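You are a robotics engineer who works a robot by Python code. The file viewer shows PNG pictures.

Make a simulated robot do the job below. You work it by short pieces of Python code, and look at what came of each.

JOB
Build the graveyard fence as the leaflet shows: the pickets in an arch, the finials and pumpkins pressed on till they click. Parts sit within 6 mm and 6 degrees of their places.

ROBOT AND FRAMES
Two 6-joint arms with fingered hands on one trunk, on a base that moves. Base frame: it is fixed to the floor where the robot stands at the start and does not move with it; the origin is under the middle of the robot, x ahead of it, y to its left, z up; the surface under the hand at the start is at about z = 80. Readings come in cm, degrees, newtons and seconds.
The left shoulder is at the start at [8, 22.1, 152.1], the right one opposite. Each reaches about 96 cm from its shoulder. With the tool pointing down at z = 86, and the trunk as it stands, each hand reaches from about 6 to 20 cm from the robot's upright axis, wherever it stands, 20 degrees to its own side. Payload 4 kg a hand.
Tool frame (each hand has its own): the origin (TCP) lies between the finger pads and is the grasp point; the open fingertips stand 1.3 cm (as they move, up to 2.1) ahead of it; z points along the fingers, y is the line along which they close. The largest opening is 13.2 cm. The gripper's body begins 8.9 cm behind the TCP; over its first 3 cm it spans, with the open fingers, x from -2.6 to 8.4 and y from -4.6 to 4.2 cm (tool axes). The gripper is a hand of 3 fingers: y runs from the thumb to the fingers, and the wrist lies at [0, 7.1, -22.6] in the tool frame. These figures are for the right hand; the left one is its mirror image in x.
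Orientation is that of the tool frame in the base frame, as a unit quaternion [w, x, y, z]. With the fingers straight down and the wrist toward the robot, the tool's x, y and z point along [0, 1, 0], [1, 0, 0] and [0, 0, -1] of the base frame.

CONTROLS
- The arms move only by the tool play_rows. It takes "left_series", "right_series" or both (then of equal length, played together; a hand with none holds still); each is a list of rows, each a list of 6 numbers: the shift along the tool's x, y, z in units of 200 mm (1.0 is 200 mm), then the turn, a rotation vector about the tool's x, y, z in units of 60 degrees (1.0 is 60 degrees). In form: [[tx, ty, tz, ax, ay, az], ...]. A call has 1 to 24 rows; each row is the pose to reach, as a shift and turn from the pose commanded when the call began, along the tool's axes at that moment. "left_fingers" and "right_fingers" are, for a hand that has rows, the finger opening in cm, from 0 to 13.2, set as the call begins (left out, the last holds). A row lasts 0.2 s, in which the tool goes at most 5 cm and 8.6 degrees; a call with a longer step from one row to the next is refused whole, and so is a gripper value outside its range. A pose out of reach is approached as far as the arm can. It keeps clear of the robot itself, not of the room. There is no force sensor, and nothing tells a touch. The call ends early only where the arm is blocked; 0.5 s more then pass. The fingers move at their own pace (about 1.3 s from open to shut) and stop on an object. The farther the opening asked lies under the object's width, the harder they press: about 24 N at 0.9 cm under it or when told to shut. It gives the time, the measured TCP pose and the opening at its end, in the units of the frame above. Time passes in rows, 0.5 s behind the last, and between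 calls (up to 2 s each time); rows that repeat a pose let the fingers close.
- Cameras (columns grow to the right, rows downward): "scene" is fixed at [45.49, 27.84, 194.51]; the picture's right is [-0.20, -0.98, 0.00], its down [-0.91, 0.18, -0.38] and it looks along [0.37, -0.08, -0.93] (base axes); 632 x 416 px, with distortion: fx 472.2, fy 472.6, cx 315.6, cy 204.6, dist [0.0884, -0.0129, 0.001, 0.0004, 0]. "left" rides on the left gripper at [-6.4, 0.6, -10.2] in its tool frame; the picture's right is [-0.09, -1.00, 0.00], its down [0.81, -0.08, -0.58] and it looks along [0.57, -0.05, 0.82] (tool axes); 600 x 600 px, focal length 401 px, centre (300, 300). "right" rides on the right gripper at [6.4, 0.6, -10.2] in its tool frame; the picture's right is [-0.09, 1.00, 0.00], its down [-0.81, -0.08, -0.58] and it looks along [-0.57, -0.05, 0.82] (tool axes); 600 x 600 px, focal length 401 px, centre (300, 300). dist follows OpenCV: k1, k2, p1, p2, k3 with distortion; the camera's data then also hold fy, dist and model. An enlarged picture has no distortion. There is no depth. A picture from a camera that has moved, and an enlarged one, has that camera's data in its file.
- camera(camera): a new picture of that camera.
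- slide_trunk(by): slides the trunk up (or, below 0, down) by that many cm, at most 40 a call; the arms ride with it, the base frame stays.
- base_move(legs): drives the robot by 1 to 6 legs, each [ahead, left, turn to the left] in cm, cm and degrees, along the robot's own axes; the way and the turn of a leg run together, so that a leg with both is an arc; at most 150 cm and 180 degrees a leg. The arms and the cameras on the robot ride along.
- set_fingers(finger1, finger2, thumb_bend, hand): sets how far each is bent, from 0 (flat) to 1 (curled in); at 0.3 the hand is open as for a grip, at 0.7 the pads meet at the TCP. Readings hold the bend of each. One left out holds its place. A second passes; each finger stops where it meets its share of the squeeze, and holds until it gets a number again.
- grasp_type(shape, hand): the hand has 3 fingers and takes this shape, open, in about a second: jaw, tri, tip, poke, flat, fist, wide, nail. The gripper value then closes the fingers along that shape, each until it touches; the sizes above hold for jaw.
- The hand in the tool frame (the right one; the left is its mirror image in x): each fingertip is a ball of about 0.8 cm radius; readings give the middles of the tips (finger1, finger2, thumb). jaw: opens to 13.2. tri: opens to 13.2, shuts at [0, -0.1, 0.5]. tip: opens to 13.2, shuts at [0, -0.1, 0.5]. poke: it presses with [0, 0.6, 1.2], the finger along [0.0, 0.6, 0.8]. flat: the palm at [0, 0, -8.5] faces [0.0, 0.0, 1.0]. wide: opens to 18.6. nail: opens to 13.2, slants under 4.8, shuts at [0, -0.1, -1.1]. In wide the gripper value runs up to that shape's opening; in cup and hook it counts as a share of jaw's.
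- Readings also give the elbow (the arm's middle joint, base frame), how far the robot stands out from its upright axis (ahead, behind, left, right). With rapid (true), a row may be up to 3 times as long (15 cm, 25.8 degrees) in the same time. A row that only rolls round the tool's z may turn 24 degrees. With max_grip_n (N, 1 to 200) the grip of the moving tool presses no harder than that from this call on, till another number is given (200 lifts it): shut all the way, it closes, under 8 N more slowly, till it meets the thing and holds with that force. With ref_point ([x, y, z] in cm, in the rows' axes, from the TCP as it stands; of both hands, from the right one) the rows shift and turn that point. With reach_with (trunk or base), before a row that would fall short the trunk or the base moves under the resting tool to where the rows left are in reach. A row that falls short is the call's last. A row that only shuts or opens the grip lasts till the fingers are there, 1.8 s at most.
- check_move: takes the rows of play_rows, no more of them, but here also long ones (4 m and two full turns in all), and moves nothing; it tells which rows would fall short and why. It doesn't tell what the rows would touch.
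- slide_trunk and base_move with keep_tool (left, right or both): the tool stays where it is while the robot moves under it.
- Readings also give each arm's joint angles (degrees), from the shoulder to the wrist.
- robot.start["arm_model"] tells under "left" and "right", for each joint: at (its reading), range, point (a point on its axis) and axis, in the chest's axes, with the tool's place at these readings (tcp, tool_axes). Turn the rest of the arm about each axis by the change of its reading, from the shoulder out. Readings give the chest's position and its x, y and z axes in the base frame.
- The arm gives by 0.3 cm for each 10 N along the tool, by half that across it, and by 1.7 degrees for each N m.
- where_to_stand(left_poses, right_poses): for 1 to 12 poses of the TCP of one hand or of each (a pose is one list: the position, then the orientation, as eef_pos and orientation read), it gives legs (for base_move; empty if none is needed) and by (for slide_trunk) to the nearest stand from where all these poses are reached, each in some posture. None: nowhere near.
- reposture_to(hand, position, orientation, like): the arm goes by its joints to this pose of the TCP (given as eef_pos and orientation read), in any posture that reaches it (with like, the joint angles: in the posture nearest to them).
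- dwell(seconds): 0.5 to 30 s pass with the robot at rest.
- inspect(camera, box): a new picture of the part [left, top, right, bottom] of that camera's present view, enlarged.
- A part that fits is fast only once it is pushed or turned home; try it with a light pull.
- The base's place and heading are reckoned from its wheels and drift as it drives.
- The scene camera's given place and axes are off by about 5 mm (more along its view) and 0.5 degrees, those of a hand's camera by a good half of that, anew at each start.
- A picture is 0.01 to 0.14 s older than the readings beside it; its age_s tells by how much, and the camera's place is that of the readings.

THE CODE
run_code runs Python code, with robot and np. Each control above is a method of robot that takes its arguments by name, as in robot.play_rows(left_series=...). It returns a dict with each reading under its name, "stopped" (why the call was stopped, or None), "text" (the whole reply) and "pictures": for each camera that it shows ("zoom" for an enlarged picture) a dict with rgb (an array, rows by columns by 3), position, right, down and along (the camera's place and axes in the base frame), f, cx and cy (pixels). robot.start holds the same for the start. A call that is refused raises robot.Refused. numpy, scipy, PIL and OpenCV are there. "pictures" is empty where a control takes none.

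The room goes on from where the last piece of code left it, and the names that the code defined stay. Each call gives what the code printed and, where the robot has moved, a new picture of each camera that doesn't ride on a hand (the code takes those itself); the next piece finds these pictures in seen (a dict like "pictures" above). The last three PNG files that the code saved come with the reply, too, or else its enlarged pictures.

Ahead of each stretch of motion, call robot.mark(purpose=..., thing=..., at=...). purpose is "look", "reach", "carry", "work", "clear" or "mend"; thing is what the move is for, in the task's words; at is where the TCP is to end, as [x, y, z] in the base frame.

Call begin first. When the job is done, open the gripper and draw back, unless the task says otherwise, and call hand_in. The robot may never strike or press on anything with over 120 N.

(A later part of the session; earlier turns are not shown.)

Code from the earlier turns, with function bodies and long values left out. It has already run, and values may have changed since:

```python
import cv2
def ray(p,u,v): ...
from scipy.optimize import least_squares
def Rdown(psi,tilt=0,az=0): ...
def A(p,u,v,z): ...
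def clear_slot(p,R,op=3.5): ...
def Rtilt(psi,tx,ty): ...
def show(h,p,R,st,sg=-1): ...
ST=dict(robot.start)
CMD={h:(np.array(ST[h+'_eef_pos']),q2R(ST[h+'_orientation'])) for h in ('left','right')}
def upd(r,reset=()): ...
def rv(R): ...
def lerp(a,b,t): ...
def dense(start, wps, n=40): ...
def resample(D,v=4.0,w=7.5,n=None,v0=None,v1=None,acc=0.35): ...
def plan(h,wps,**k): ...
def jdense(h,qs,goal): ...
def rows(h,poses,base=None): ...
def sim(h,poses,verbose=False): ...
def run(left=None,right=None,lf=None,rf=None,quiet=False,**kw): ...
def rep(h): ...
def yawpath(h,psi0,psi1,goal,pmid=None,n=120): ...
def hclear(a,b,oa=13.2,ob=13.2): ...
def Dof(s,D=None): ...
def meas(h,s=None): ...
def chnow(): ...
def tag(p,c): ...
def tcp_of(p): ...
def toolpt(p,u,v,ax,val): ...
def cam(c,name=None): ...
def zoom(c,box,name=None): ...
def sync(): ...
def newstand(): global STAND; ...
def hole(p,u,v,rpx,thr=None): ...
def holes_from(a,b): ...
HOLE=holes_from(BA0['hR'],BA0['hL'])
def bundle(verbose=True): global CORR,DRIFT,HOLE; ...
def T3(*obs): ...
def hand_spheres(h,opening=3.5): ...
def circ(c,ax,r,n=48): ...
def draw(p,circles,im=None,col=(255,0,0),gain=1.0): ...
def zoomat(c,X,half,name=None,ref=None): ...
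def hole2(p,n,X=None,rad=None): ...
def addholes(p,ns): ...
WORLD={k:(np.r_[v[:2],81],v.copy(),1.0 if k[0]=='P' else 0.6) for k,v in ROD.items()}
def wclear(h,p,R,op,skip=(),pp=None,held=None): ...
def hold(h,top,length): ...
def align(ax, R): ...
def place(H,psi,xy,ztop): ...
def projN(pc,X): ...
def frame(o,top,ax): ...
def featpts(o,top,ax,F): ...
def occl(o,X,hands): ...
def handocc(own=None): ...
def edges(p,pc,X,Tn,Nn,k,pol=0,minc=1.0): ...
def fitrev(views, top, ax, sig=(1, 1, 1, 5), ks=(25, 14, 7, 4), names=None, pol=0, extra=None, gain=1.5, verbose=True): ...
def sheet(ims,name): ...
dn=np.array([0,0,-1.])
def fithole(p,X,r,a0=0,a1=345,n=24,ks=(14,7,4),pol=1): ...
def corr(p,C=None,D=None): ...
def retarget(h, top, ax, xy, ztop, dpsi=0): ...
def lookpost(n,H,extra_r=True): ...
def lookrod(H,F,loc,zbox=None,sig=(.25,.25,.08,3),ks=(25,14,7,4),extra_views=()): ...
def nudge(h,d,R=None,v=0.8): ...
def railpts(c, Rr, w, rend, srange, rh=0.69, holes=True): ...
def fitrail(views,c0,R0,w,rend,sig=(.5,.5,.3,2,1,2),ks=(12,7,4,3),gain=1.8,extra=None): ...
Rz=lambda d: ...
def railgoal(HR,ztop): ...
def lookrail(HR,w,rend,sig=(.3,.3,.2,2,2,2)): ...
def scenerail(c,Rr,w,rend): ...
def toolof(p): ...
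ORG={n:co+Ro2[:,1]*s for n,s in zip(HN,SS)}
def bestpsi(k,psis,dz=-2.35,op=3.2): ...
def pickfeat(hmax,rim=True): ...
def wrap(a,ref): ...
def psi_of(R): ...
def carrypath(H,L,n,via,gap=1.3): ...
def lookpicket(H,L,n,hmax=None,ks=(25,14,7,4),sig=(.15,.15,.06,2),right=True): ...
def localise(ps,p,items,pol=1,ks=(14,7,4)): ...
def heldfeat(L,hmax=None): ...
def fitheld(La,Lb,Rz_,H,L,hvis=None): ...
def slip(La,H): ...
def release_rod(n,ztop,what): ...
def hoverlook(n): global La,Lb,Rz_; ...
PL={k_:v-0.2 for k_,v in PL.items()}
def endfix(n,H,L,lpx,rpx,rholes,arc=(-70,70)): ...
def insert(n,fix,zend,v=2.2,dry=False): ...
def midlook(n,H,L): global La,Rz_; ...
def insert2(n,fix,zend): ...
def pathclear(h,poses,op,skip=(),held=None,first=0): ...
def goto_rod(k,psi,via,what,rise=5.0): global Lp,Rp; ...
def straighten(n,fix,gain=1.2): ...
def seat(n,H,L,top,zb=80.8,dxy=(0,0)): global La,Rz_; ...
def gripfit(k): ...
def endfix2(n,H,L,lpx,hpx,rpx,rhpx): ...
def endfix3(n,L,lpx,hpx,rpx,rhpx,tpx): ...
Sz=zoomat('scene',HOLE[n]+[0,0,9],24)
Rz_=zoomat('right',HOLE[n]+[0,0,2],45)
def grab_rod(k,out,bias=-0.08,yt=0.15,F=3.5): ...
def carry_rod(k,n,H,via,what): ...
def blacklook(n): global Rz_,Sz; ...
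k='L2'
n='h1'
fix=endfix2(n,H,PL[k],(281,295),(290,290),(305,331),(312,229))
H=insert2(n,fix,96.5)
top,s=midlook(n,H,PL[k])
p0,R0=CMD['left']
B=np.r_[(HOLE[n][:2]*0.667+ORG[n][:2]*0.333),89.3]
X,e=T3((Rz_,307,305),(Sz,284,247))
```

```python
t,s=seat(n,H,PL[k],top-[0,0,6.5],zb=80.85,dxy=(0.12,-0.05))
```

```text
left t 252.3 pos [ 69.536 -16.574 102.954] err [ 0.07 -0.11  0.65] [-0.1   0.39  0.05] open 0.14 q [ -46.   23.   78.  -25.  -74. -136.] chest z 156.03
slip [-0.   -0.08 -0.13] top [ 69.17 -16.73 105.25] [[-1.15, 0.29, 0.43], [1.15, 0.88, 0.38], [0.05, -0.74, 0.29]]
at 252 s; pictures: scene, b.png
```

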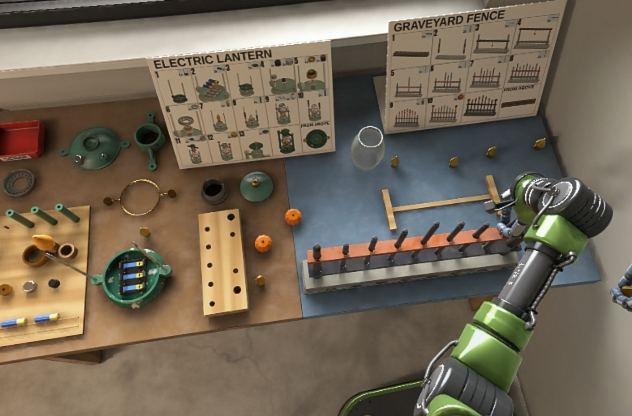

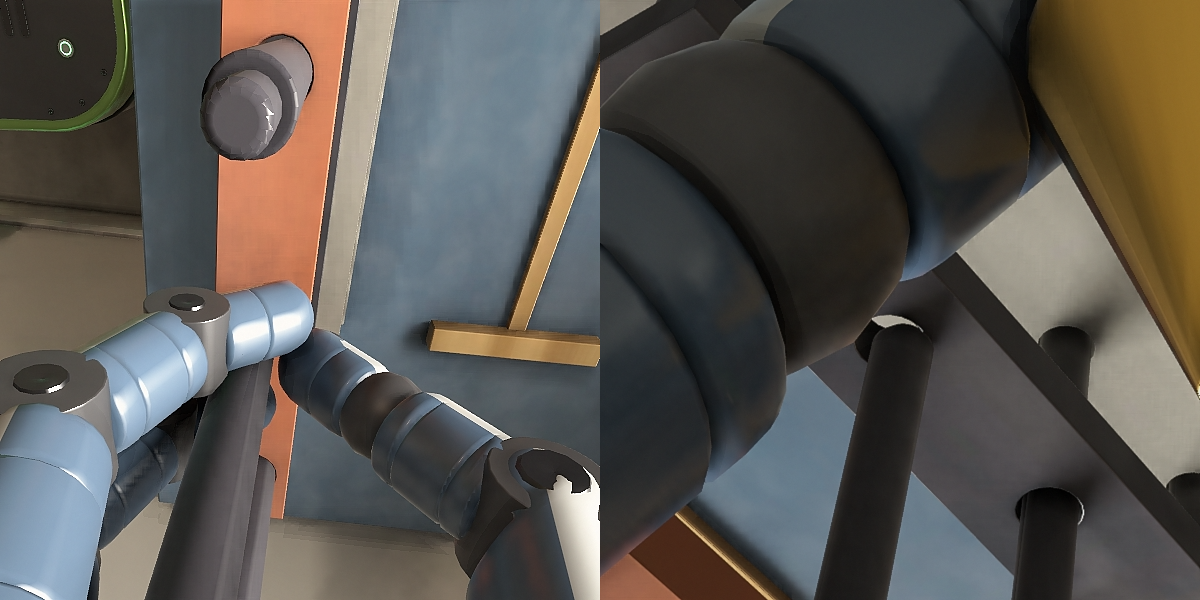

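```python
Lf=cam('left'); blacklook(n); 
sheet([Lf['rgb'],Rz_['rgb'],Sz['rgb']],'a.png')
for p in (Rz_,Sz): p.pop('shift',None)
print(ST['left_fingertips'], ST.get('left_bend'), [k_ for k_ in ST if 'left' in k_])
```

```text
[[-1.15, 0.29, 0.43], [1.15, 0.88, 0.38], [0.05, -0.74, 0.29]] [0.72, 0.7, 0.73] ['left_eef_pos', 'left_orientation', 'left_opening', 'left_shape', 'left_bend', 'left_fingertips', 'left_joint angles', 'left_elbow', 'trunk travel left (down, up)', "left joints allow a turn about the tool's z of"]
at 252 s; pictures: a.png
```

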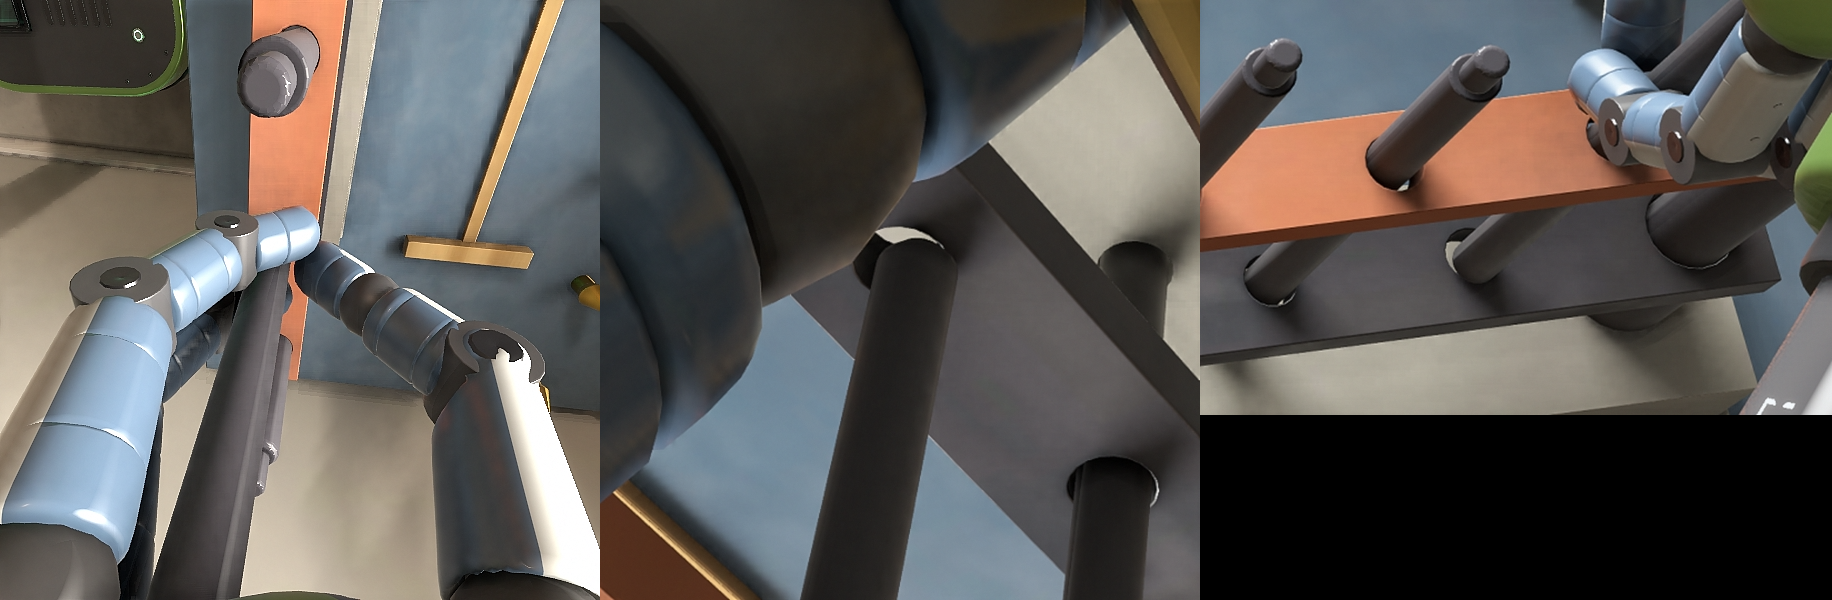

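```python
print(ORG[n],HOLE[n],H)
robot.mark(purpose='mend',thing='last short picket',at=[69.4,-16.5,110.9])
p0,R0=meas('left')
CMDsave=CMD['left']
tgt=np.r_[ORG[n][:2]+[0.05,0],89.3+PL[k]]-CMD['left'][1]@H['top']; print(tgt)
w=[(np.r_[CMD['left'][0][:2],p0[2]],CMD['left'][1])]*2
pl=w+resample(dense(w[-1],[(tgt,CMD['left'][1])]),v=1.8)
run(left=pl,lf=2.8)
La=zoom('left',[150,0,470,440]); blacklook(n); sheet([La['rgb'],Rz_['rgb'],Sz['rgb']],'a.png')
```

```text
[ 68.959 -16.447  99.78 ] [ 68.88  -16.424  84.085] {'top': array([ 0.176,  0.593, -2.205]), 'ax': array([-0.004, -0.045,  0.999])}
[ 69.49  -16.305 110.865]
left t 254.3 pos [ 69.506 -16.554 110.854] err [ 0.02 -0.25 -0.01] [0.05 0.06 0.05] open 2.81 q [ -46.   25.   88.  -24.  -85. -141.] chest z 156.03
at 254 s; pictures: scene, a.png
```

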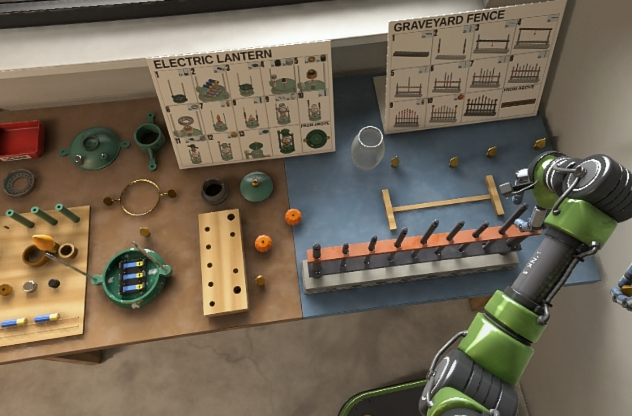

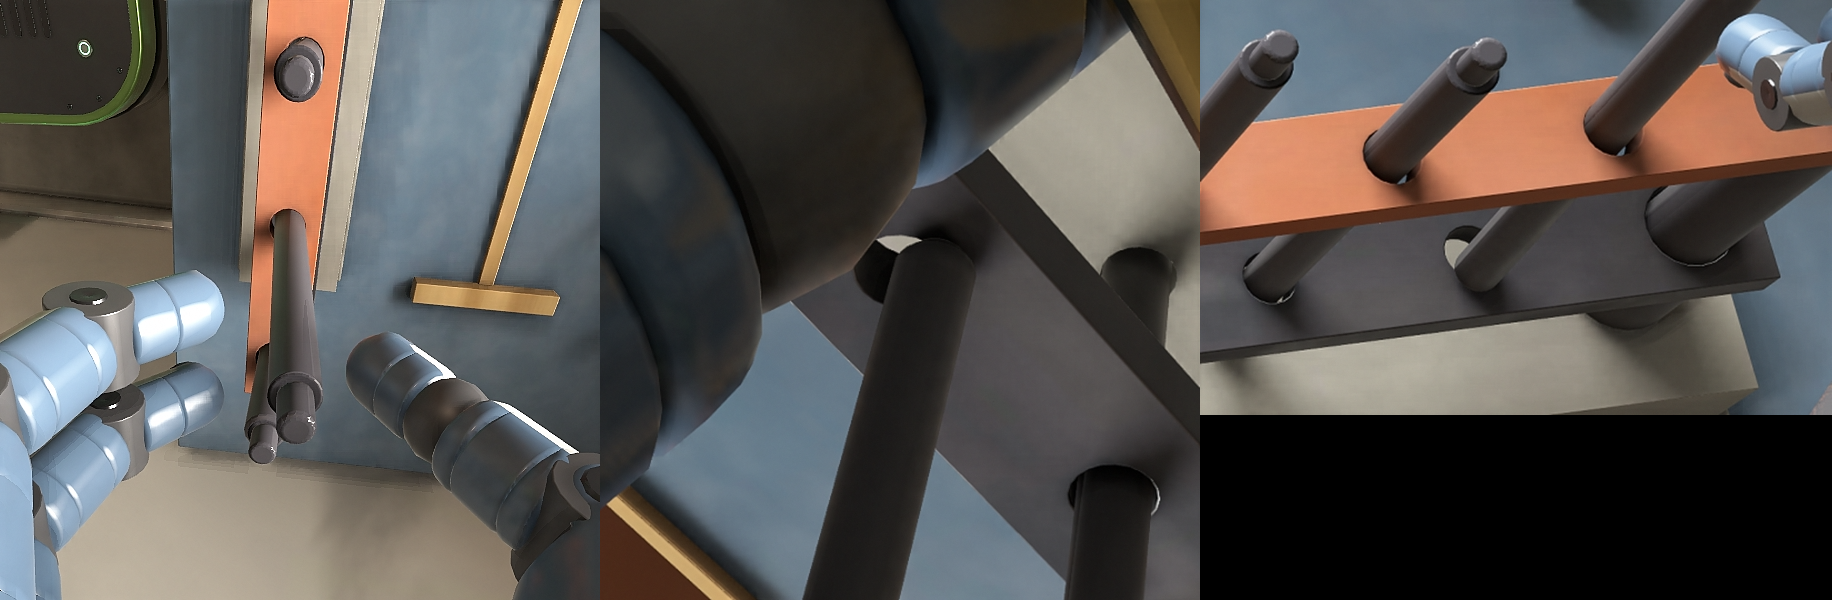

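```python
p0,R0=CMD['left']
run(left=[(p0,R0)],lf=0,max_grip_n=3.5,quiet=True)
run(left=nudge('left',[0,0,0.55]))
print(ST['left_fingertips'])
La=zoom('left',[150,0,470,440]); blacklook(n); sheet([La['rgb'],Rz_['rgb'],Sz['rgb']],'a.png')
s=slip(La,H); T,R=toolof(La); print(s,(T+R@(H['top']+s)-ORG[n]).round(2))
```

```text
left t 256.8 pos [ 69.565 -16.374 111.424] err [ 0.07 -0.07  0.01] [0.05 0.06 0.05] open 0.0 q [ -46.   25.   89.  -24.  -86. -142.] chest z 156.03
[[-1.18, 0.7, 0.53], [1.3, 0.82, 0.57], [0.02, -1.05, 0.46]]
[-0.   -0.03  0.48] [ 0.11 -0.03 13.54]
at 257 s; pictures: scene, a.png
```

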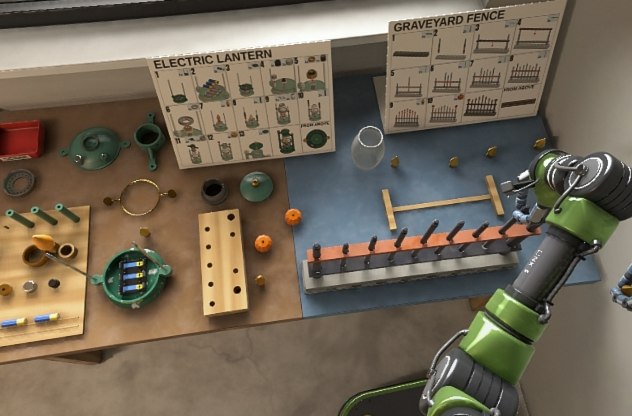

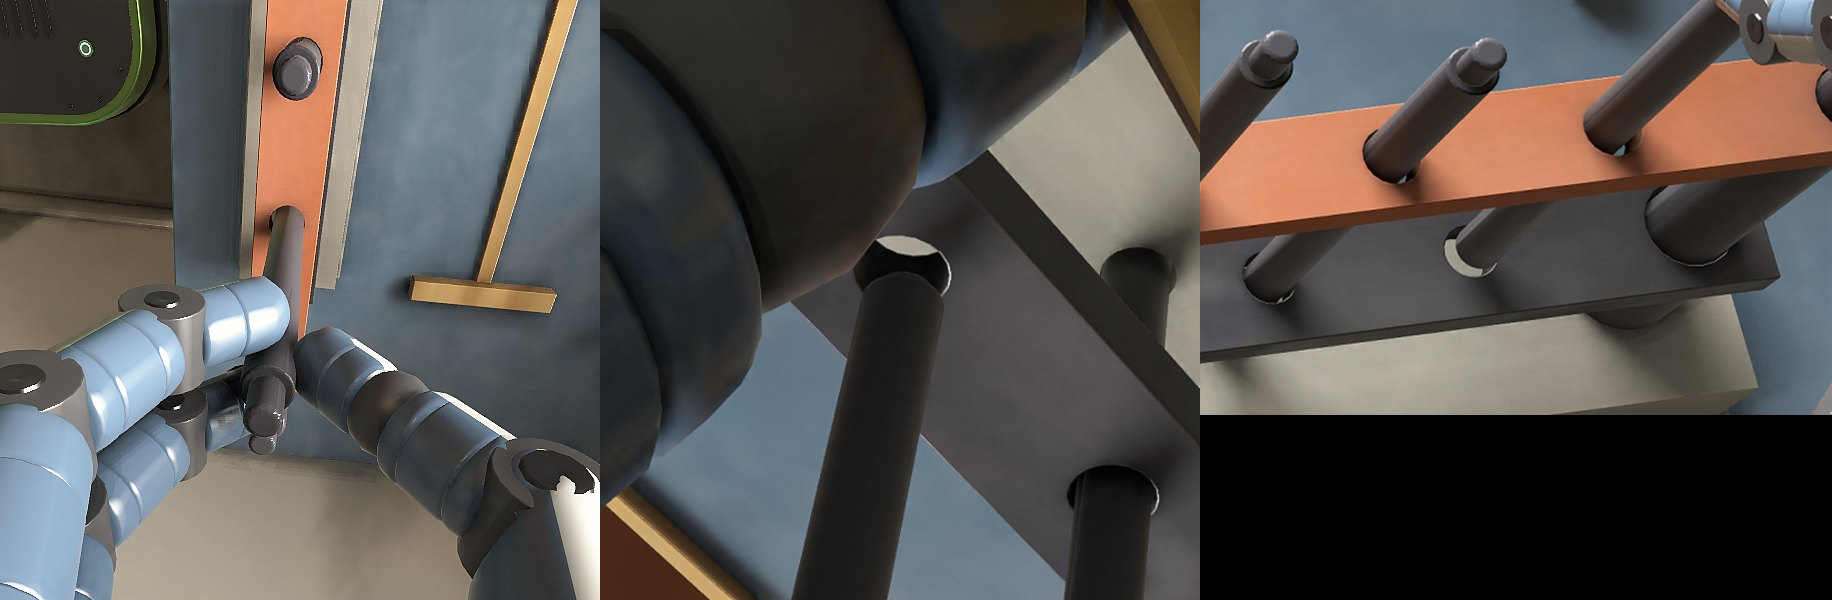

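```python
for p in (Rz_,Sz): p.pop('shift',None)
Rz_['shift']=B-A(Rz_,302,266,89.3); Sz['shift']=B-A(Sz,273,251,89.3)
X,e=T3((Rz_,303,298),(Sz,279,246)); print((X-B).round(2),e)
H['top']=H['top']+s
if np.hypot(*(X-B)[:2])<0.2:
    run(left=nudge('left',[0,0,-2.2],v=0.9))
    La=zoom('left',[150,0,470,440]); blacklook(n); sheet([La['rgb'],Rz_['rgb'],Sz['rgb']],'a.png')
    s=slip(La,H); T,R=toolof(La); top=T+R@(H['top']+s); print(s,(top-ORG[n]).round(2))
```

```text
[-0.06  0.08  0.67] [0.01, 0.01]
left t 257.9 pos [ 69.305 -16.305 109.304] err [-0.19 -0.    0.09] [0.05 0.06 0.05] open 0.07 q [ -46.   24.   87.  -24.  -83. -140.] chest z 156.03
[0.   0.05 0.01] [-0.06 -0.04 11.23]
at 258 s; pictures: scene, a.png
```

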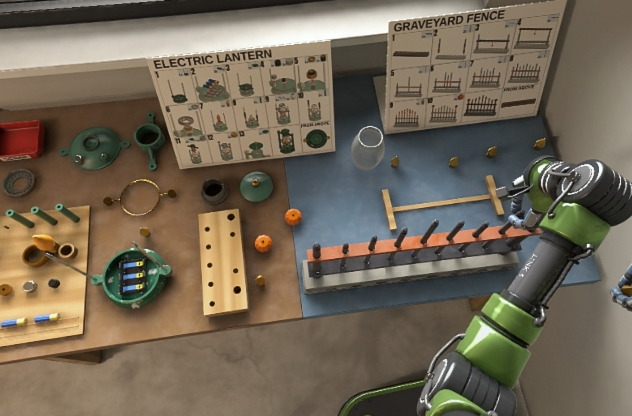

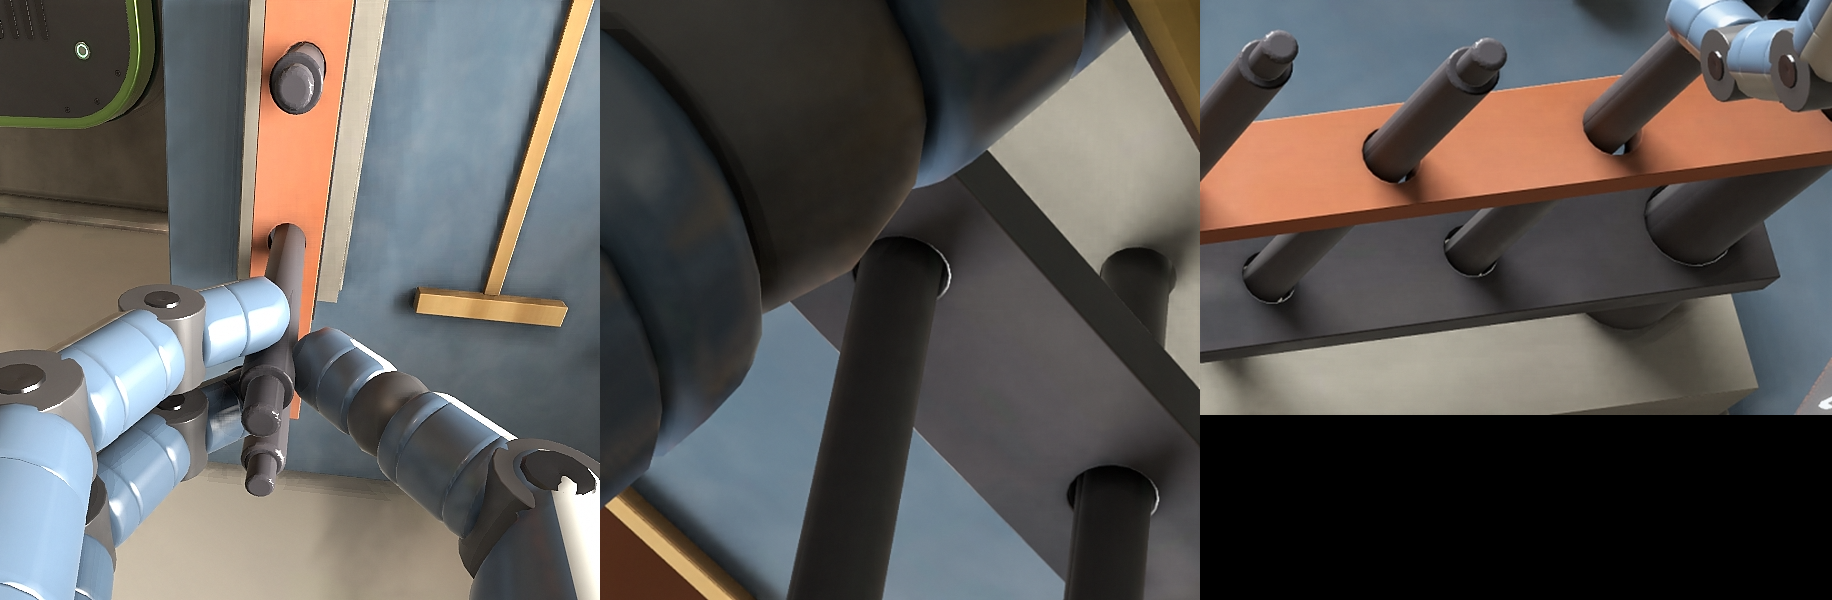

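```python
robot.mark(purpose='carry',thing='last short picket',at=[69.4,-16.3,102.9])
t,s=seat(n,H,PL[k],top,zb=80.85)
```

```text
left t 260.0 pos [ 69.515 -16.464 103.094] err [ 0.03 -0.16  0.24] [0.05 0.06 0.05] open 0.07 q [ -46.   23.   79.  -25.  -74. -136.] chest z 156.03
slip [-0.02  0.03 -0.05] top [ 68.93 -16.54 104.88] [[-1.18, 0.7, 0.53], [1.3, 0.82, 0.57], [-0.06, -0.87, 0.4]]
at 260 s; pictures: scene, b.png
```

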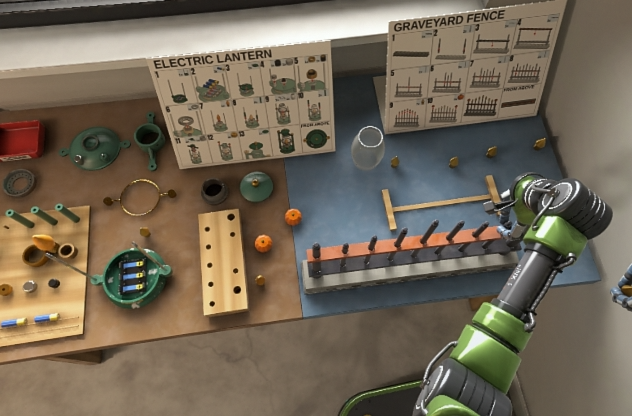

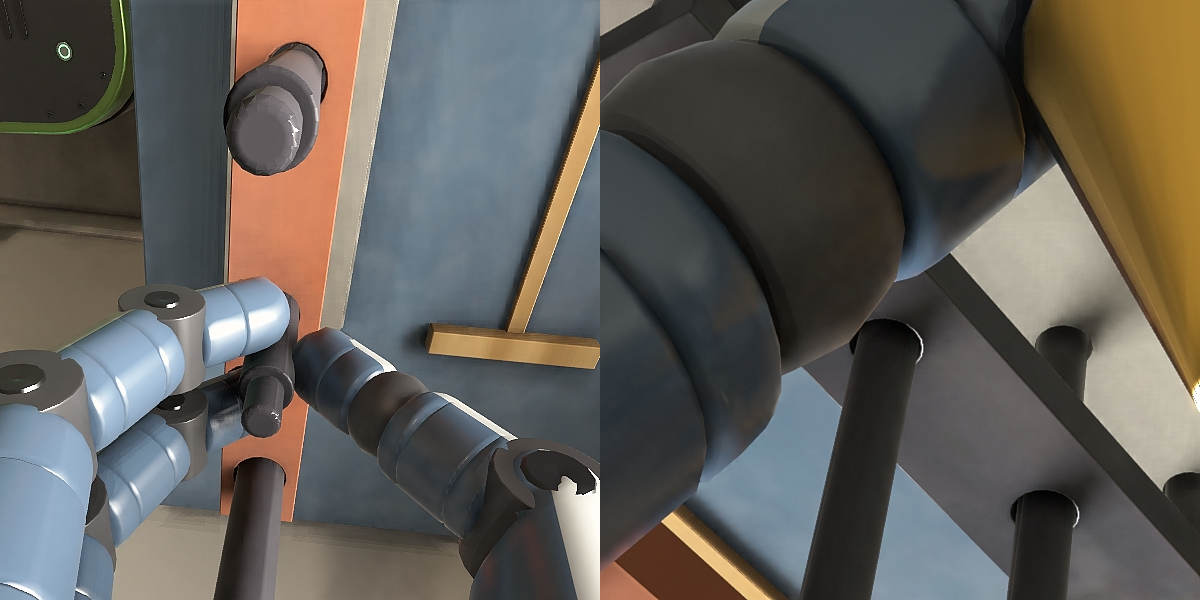

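```python
release_rod('h1',104.65,'last short picket')
Lz=zoom('scene',[385,0,565,130],'a.png')
Lz2=zoom('scene',[420,85,510,130],'b.png')
Rf=cam('right'); Rz2=zoom('right',[150,150,450,450]); sheet([Rf['rgb'],Rz2['rgb']],'c.png'); print(ST['right_fingertips'],ST['right_opening'])
```

```text
[[1.2, 1.12, 0.4], [-1.23, 0.38, 0.51], [-0.02, -1.17, 0.26]] 0.6
at 261 s; pictures: scene, a.png, b.png, c.png
```

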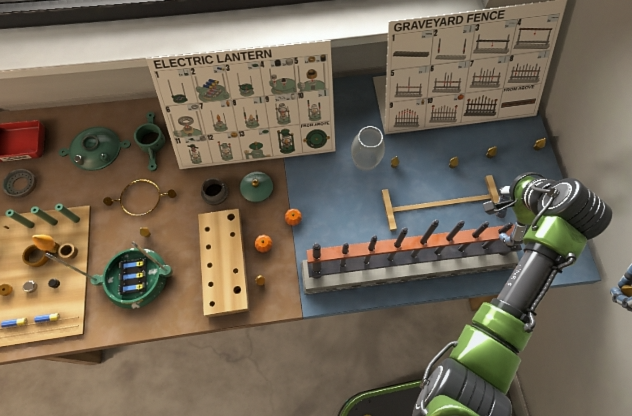

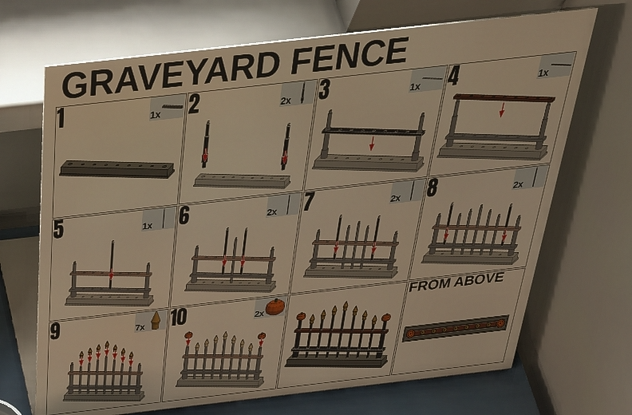

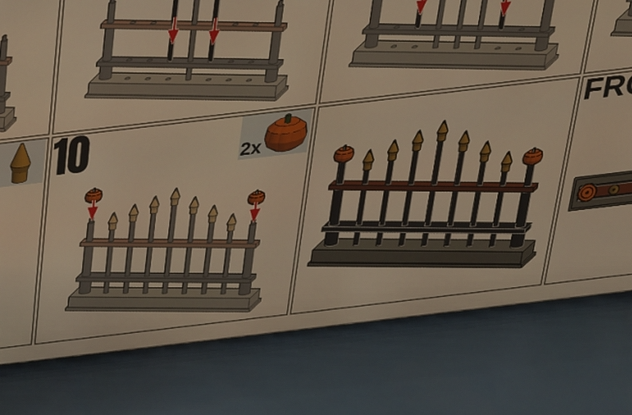

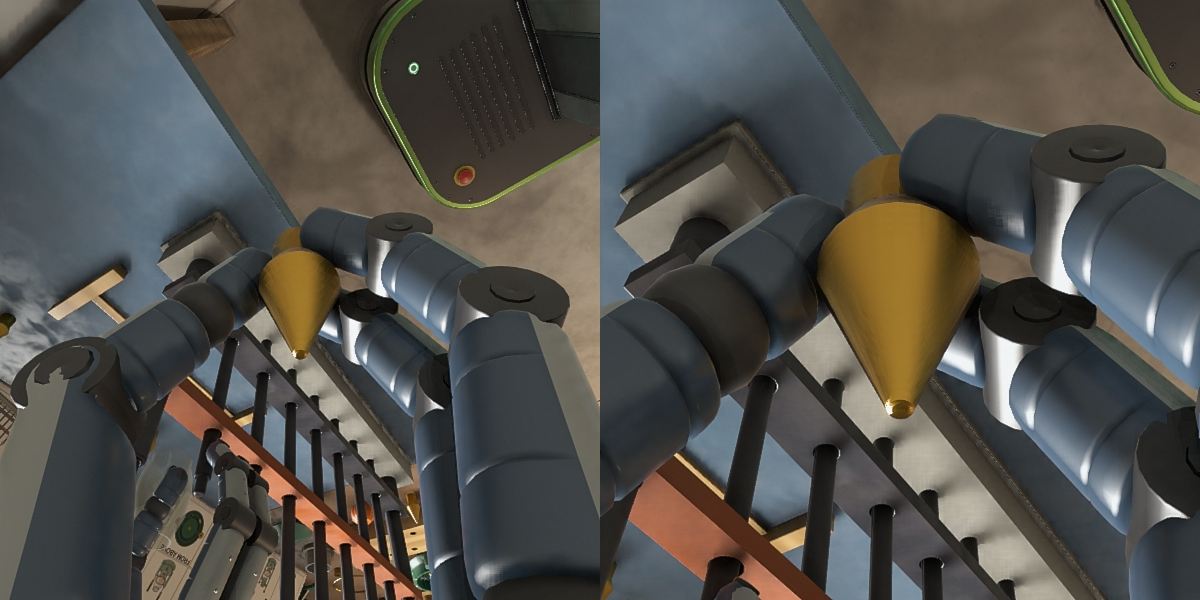

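```python
def gold(p):
    q=dict(p); a=cv2.GaussianBlur(p['rgb'].astype(np.float32),(0,0),0.6); g=(a[...,1]-a[...,2])/(a[...,1]+a[...,2]+12)
    g=np.clip((g-0.15)/0.4,0,1)*255; q['g']=np.dstack([g]*3); return q
print([(j['at'],j['range']) if isinstance(j,dict) else j for j in (robot.start['arm_model']['left']['joints'] if 'joints' in robot.start['arm_model']['left'] else [])][:8], robot.start['arm_model']['left'].keys())
for psi in (-145,-150,-155,-160):
    show('left',[73,35.9,81.85],Rdown(psi),(19.7,-0.5,156))
Rz2=zoom('right',[220,190,400,370]); Sz=zoomat('scene',meas('right')[0]+[0,0,1],24); g=gold(Rz2)
sheet([Rz2['rgb'],g['g'].astype(np.uint8),Sz['rgb']],'a.png')
```

```text
[] dict_keys(['at', 'range', 'point', 'axis', 'slides', 'tcp', 'tool_axes'])
left (19.7, -0.5, 156) [73.  35.9 81.8] [  15.   10.   60.  -24.  -34. -144.] err 0.0 elbow [ 37.  24. 120.] wrist [ 67.  32. 104.]
left (19.7, -0.5, 156) [73.  35.9 81.8] [  15.    9.   61.  -18.  -32. -154.] err 0.0 elbow [ 37.  24. 120.] wrist [ 67.  32. 104.]
left (19.7, -0.5, 156) [73.  35.9 81.8] [  16.    9.   61.  -11.  -31. -164.] err 0.0 elbow [ 37.  24. 120.] wrist [ 67.  33. 104.]
left (19.7, -0.5, 156) [73.  35.9 81.8] [  17.    9.   61.   -6.  -30. -172.] err 0.3 elbow [ 37.  24. 120.] wrist [ 66.  33. 104.]
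at 261 s; pictures: a.png
```

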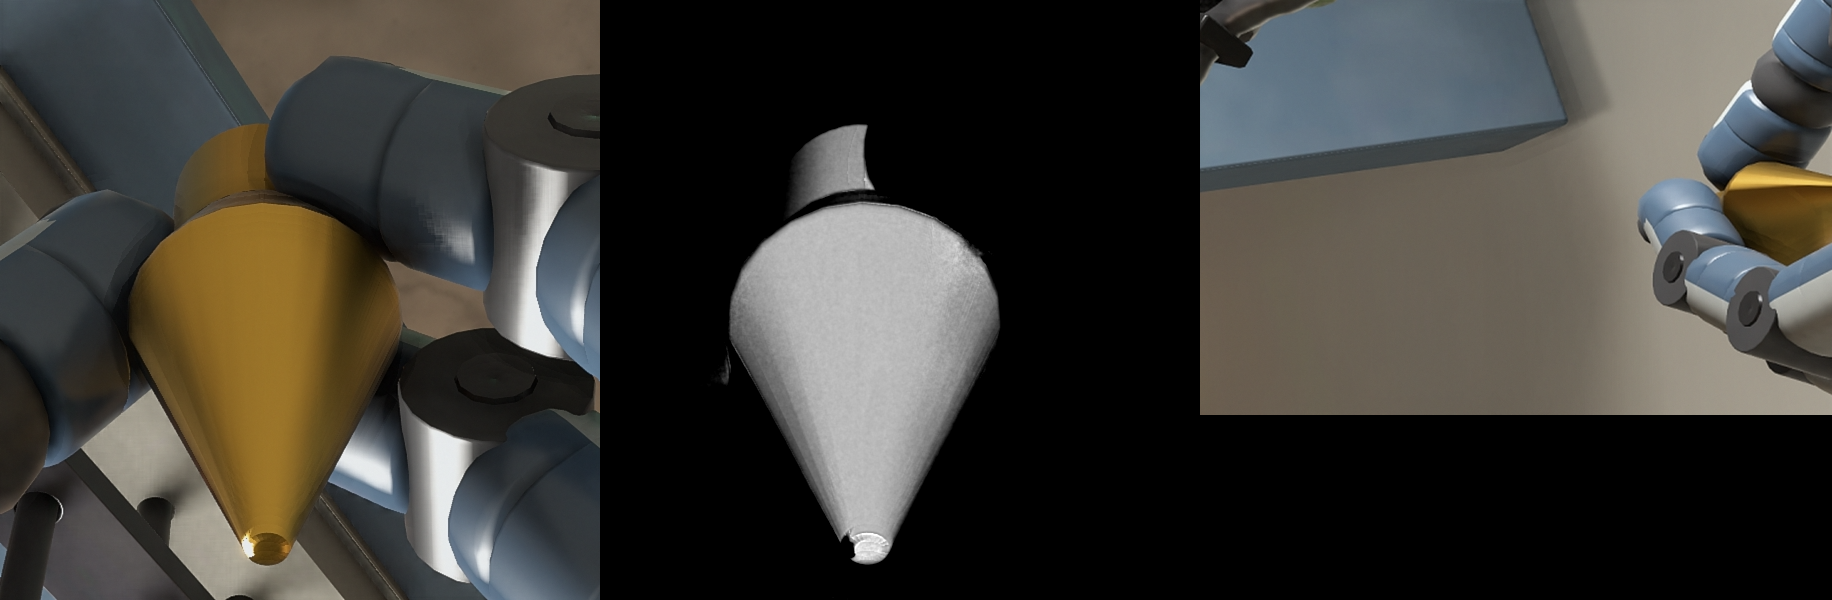

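```python
FM=dict(rt=0.16,rf=1.1,hf=2.65,rb=0.8,hb=4.85)
def finfeat(M=None,bot=(-10,75)):
    M=M or FM
    return [('rim',M['rt'],0.05,110,250,8),('cone',M['rt']+0.02,0.1,M['rf'],M['hf'],12),('rim',M['rf'],M['hf'],-80,80,20),('rim',M['rb'],M['hb'],bot[0],bot[1],12)]
T,R=toolof(Rz2)
def tp(p,u,v,z):
    T,R=toolof(p); o,d=ray(corr(p),u,v); o=R.T@(o-T); d=R.T@d; return o+d*(z-o[2])/d[2]
print(tp(Rz2,266,547,-3.1),tp(Rz2,265,315,-0.45))
for bot in ((-75,5),(-5,75)):
    t,a,ims=fitrev([(Rz2,finfeat(bot=bot))],T+R@tp(Rz2,266,547,-3.1),R@np.array([0.1,-0.05,1]),sig=(.3,.3,.3,6),ks=(14,7,4))
    print(R.T@(t-T),R.T@a, 'bottom',R.T@(t+a*4.85-T)); 
    if bot[0]<-10: im0=ims[0]
sheet([im0,ims[0]],'a.png')
WORLD['rackE']=(np.array([67.1,40.05,83.6]),np.array([91.7,38.7,83.6]),0.35)
WORLD['pk1']=(np.array([82.1,33.75,81.6]),np.array([82.1,33.75,81.7]),2.1)
WORLD['pk2']=(np.array([87.55,25.3,81.6]),np.array([87.55,25.3,81.7]),2.1)
for psi,tx,ty in ((-152,0,0),(-155,0,0),(-152,0,4)):
    R1=Rtilt(psi,tx,ty); p1=np.array([73.05,35.95,81.35])-R1@[0,0.22,0.5]
    print(psi,ty,[wclear('left',p1+[0,0,dz],R1,3.3,skip=('F1',)) for dz in (0,1,2)])
```

```text
[-0.213  0.183 -3.1  ] [ 0.016  0.194 -0.45 ]
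fit [(48, 0.58)] shift [-0.21 -0.29  0.44 -0.76 -3.64]
[ 0.137  0.221 -3.538] [ 0.051 -0.007  0.999] bottom [0.385 0.189 1.306]
fit [(48, 0.57)] shift [-0.2  -0.28  0.43 -0.9  -3.49]
[ 0.127  0.221 -3.531] [ 0.055 -0.006  0.998] bottom [0.392 0.193 1.312]
-152 0 [(np.float64(0.18383960741692584), 'rackE'), (np.float64(0.39718743736351836), 'rackE'), (np.float64(0.9139744766501315), 'rackE')]
-155 0 [(np.float64(0.38021126090718893), 'rackE'), (np.float64(0.5718821523106022), 'rackE'), (np.float64(1.0622781981606617), 'rackE')]
-152 4 [(np.float64(0.32775670815004754), 'rackE'), (np.float64(0.596407497805855), 'rackE'), (np.float64(1.0290528576816405), 'rackE')]
at 261 s; pictures: a.png
```

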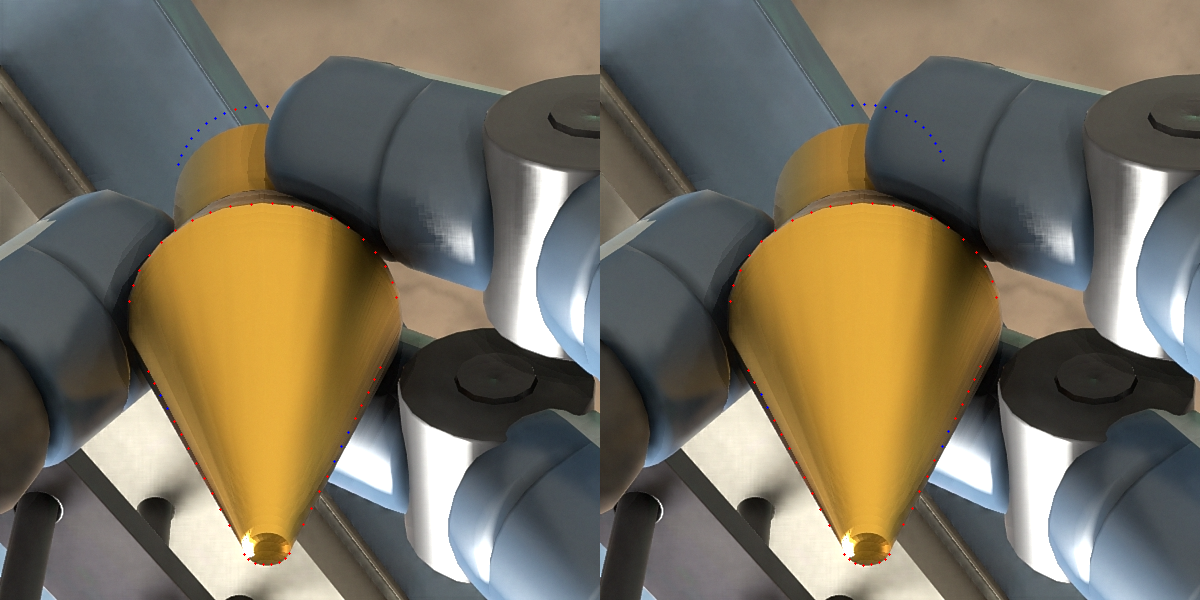

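```python
def armpts(h,p,R,op,pp):
    S=hand_spheres(h,op); X=p+S[:,:3]@R.T; t=np.linspace(0,1,12)[:,None]
    return np.vstack([X,pp[3]+(pp[5]-pp[3])*t,pp[1]+(pp[3]-pp[1])*t]),np.r_[S[:,3],np.linspace(5.5,4.2,12),np.full(12,6.)]
def both(L,Rr,ol,orr):
    N=max(len(L),len(Rr)); L=list(L)+[L[-1]]*(N-len(L)); Rr=list(Rr)+[Rr[-1]]*(N-len(Rr))
    _,PL_=sim('left',L); _,PR_=sim('right',Rr); c=[]
    for a,b,pa,pb in zip(L,Rr,PL_,PR_):
        Xa,ra=armpts('left',*a,ol,pa); Xb,rb=armpts('right',*b,orr,pb); c.append((np.linalg.norm(Xa[:,None]-Xb[None],axis=2)-ra[:,None]-rb[None]).min())
    print('arm-arm',round(min(c),1),'at',int(np.argmin(c)),'of',N); return min(c)
sync()
pL,RL=CMD['left']; RF1=Rtilt(-154,0,2); gF1=np.array([73.05,35.95,81.35])-RF1@[0,0.22,0.5]
Lp=plan('left',[(pL+[0,0,9],RL,3.5),(np.array([69.5,-6,117.5]),Rdown(180),6),(np.array([72,30,116.5]),Rdown(-160),9),(gF1+[0,0,16],RF1,4),(gF1+[0,0,6.5],RF1)],v=4.2,v0=(1.6,2))
pathclear('left',Lp,3.3,first=2)
HR=dict(top=np.array([-0.1,0.2,-3.3]),ax=np.array([0.08,0,1.])); HR['ax']/=np.linalg.norm(HR['ax'])
ph,Rh=place(HR,170,ORG['h5']+[0,0,0],109.6+1.3+4.85); print(ph)
pR,RR=CMD['right']
Rp=[CMD['right']]*8+plan('right',[(np.array([58,0,114]),Rdown(165),10),(ph+[-3,0,0.8],Rh,2),(ph,Rh)],v=3.6,v1=(1.2,1.5))
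pathclear('right',Rp,1.0,held=([0,0.2,-3],[0.3,0.2,1.7],0.8))
both(Lp,Rp,3.3,1.0); print(len(Lp),len(Rp))
```

```text
left 23 rows; maxerr 0.0 min [ -46.    4.   76.  -25.  -95. -170.] max [  15.   25.  123.   -8.  -43. -137.] maxstep 8.0
  clearance 2.0 ('pkh1', 2) start 0.73
[ 70.721   5.619 112.453]
right 24 rows; maxerr 0.0 min [ -43.  -27.  104.  -33. -100. -161.] max [  10.   16.  142.  -13.  -76. -136.] maxstep 9.0
  clearance 0.13 ('pkh5', 23) start 
left 24 rows; maxerr 0.0 min [ -46.    4.   76.  -25.  -95. -170.] max [  15.   25.  123.   -8.  -43. -137.] maxstep 8.0
right 24 rows; maxerr 0.0 min [ -43.  -27.  104.  -33. -100. -161.] max [  10.   16.  142.  -13.  -76. -136.] maxstep 9.0
arm-arm 9.6 at 0 of 24
23 24
at 261 s; pictures: none, as the robot has not moved
```

```python
Lp=plan('left',[(pL+[0,0,9],RL,3.5),(np.array([69.5,-6,117.5]),Rdown(-176),6),(np.array([72,30,116.5]),Rdown(-150),9),(gF1+[0,0,16],RF1,4),(gF1+[0,0,6.5],RF1)],v=4.2,v0=(1.6,2))
e,c=pathclear('left',Lp,3.3,first=2); assert e<0.1 and c>0.8
robot.mark(purpose='carry',thing='finial',at=[float(x) for x in ph])
run(left=Lp,right=Rp,lf=3.4)
Lf=cam('left'); Lz=zoomat('left',[73.05,35.95,82.3],60,ref=Lf); Sf=zoomat('scene',[73.05,35.95,82.3],35)
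Rf=cam('right'); Rz2=zoom('right',[200,170,400,370]); Sz=zoomat('scene',ORG['h5']+[0,0,12],35)
sheet([Lf['rgb'],Lz['rgb'],Sf['rgb']],'a.png'); sheet([Rf['rgb'],Rz2['rgb'],Sz['rgb']],'b.png')
```

```text
left 23 rows; maxerr 0.0 min [ -46.    4.   76.  -26.  -97. -166.] max [  15.   25.  122.  -11.  -43. -137.] maxstep 7.0
  clearance 2.0 ('pkh1', 2) start 0.73
left t 267.1 pos [73.311 36.224 88.004] err [ 0.06  0.19 -0.35] [-0.09  0.03 -0.16] open 3.54 q [  15.    5.   77.  -13.  -43. -163.] chest z 156.11
right t 267.1 pos [ 70.712   5.751 112.304] err [-0.01  0.13 -0.15] [-0.43 -0.1  -0.54] open 0.54 q [ -38.   15.  105.  -26.  -88. -137.] chest z 156.11
at 267 s; pictures: scene, a.png, b.png
```

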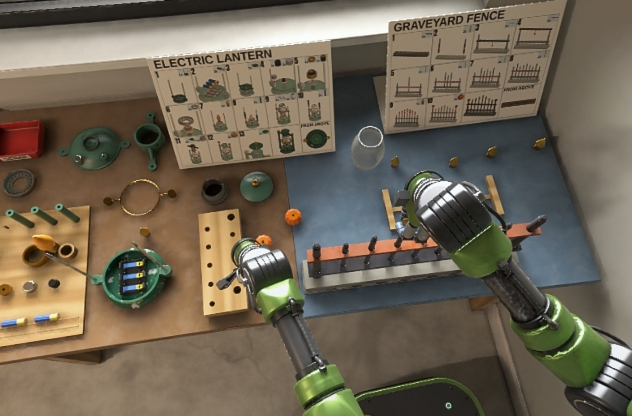

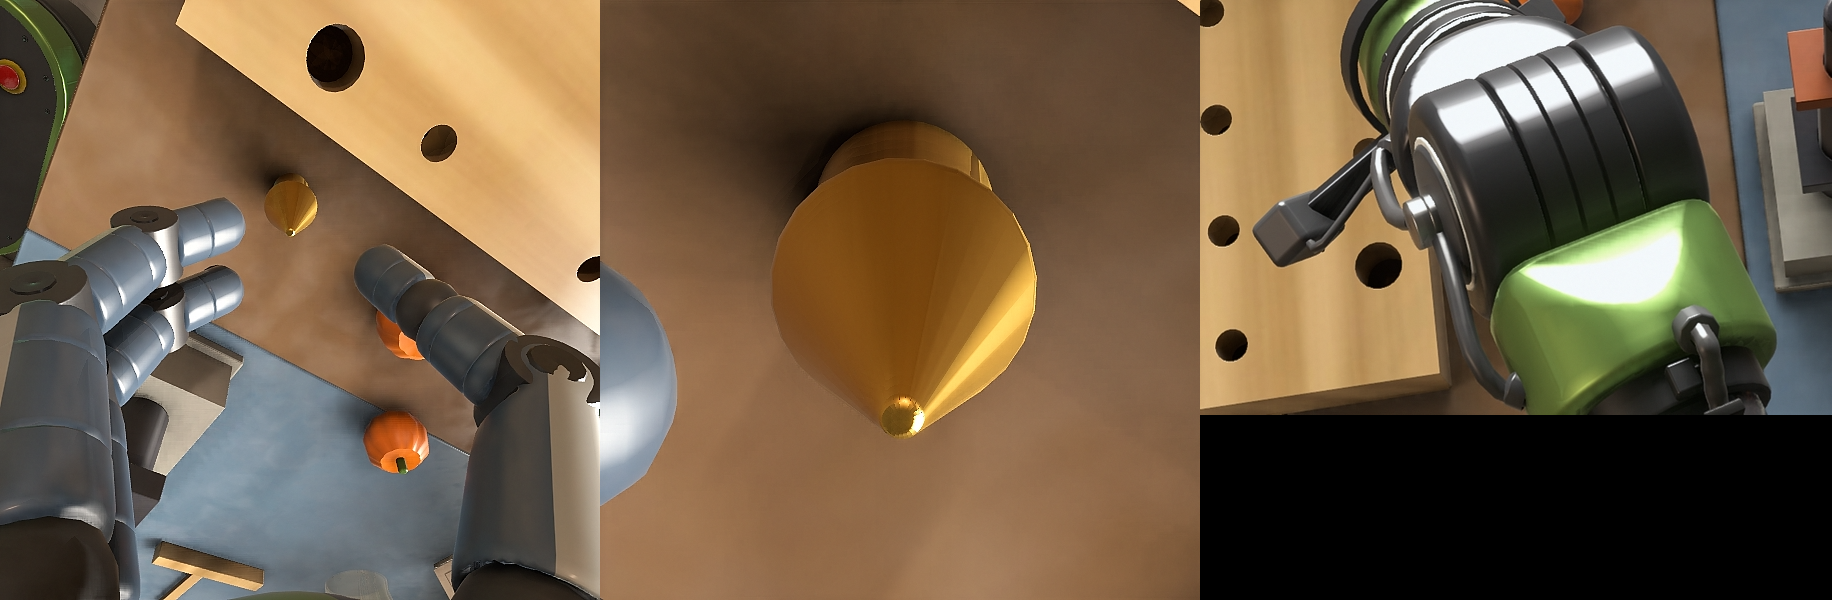

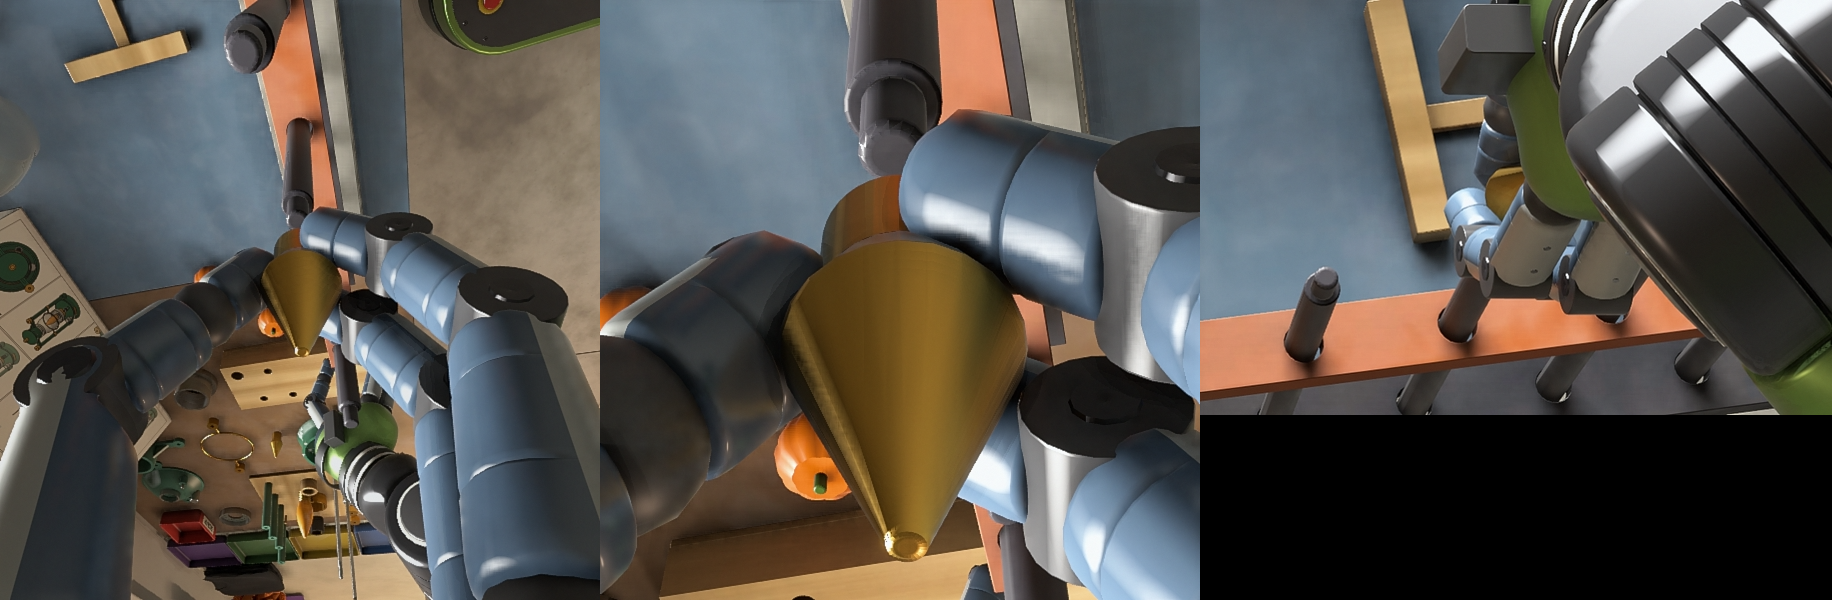

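```python
def fitmodel(p,xy,z0,M0,ks=(14,7,4),bot=(-65,65)):
    pc=corr(p); x=np.array([xy[0],xy[1],M0['rt'],M0['rf'],M0['hf'],M0['rb'],M0['hb']]); x0=x.copy()
    def pts(x):
        M=dict(rt=x[2],rf=x[3],hf=x[4],rb=x[5],hb=x[6]); F=[('rim',M['rt'],0.05,100,260,10),('cone',M['rt']+0.02,0.1,M['rf'],M['hf'],10),('rim',M['rf'],M['hf'],-115,115,36),('rim',M['rb'],M['hb'],bot[0],bot[1],20)]
        return featpts(pc['position'],np.array([x[0],x[1],z0+x[6]]),dn,F)
    for k in ks:
        E,nn,ok=edges(p,pc,*pts(x),k)
        def f(x):
            r=((projN(pc,pts(x)[0])-E)*nn).sum(1)[ok]; c=max(k/5,1); return np.r_[np.sign(r)*c*np.sqrt(np.log1p((r/c)**2)),(x-x0)/0.3]
        x=least_squares(f,x,x_scale=.1).x
    im=p['rgb'].copy()
    for a in projN(pc,pts(x)[0]): cv2.circle(im,(int(round(a[0])),int(round(a[1]))),1,(255,0,0),-1)
    return x,im
tip=A(Lz,302,417,84.95); print(tip, A(Lz,304,287,82.3))
x,im=fitmodel(Lz,tip,80.1,FM,ks=(22,12,6,4)); print(x)
Z2=zoom('right',[250,415,306,471])
sheet([im,Z2['rgb']],'a.png')
```

```text
[73.04  36.052 84.95 ] [73.038 36.065 82.3  ]
[73.068 36.001  0.175  1.142  2.663  0.848  4.747]
at 267 s; pictures: a.png
```

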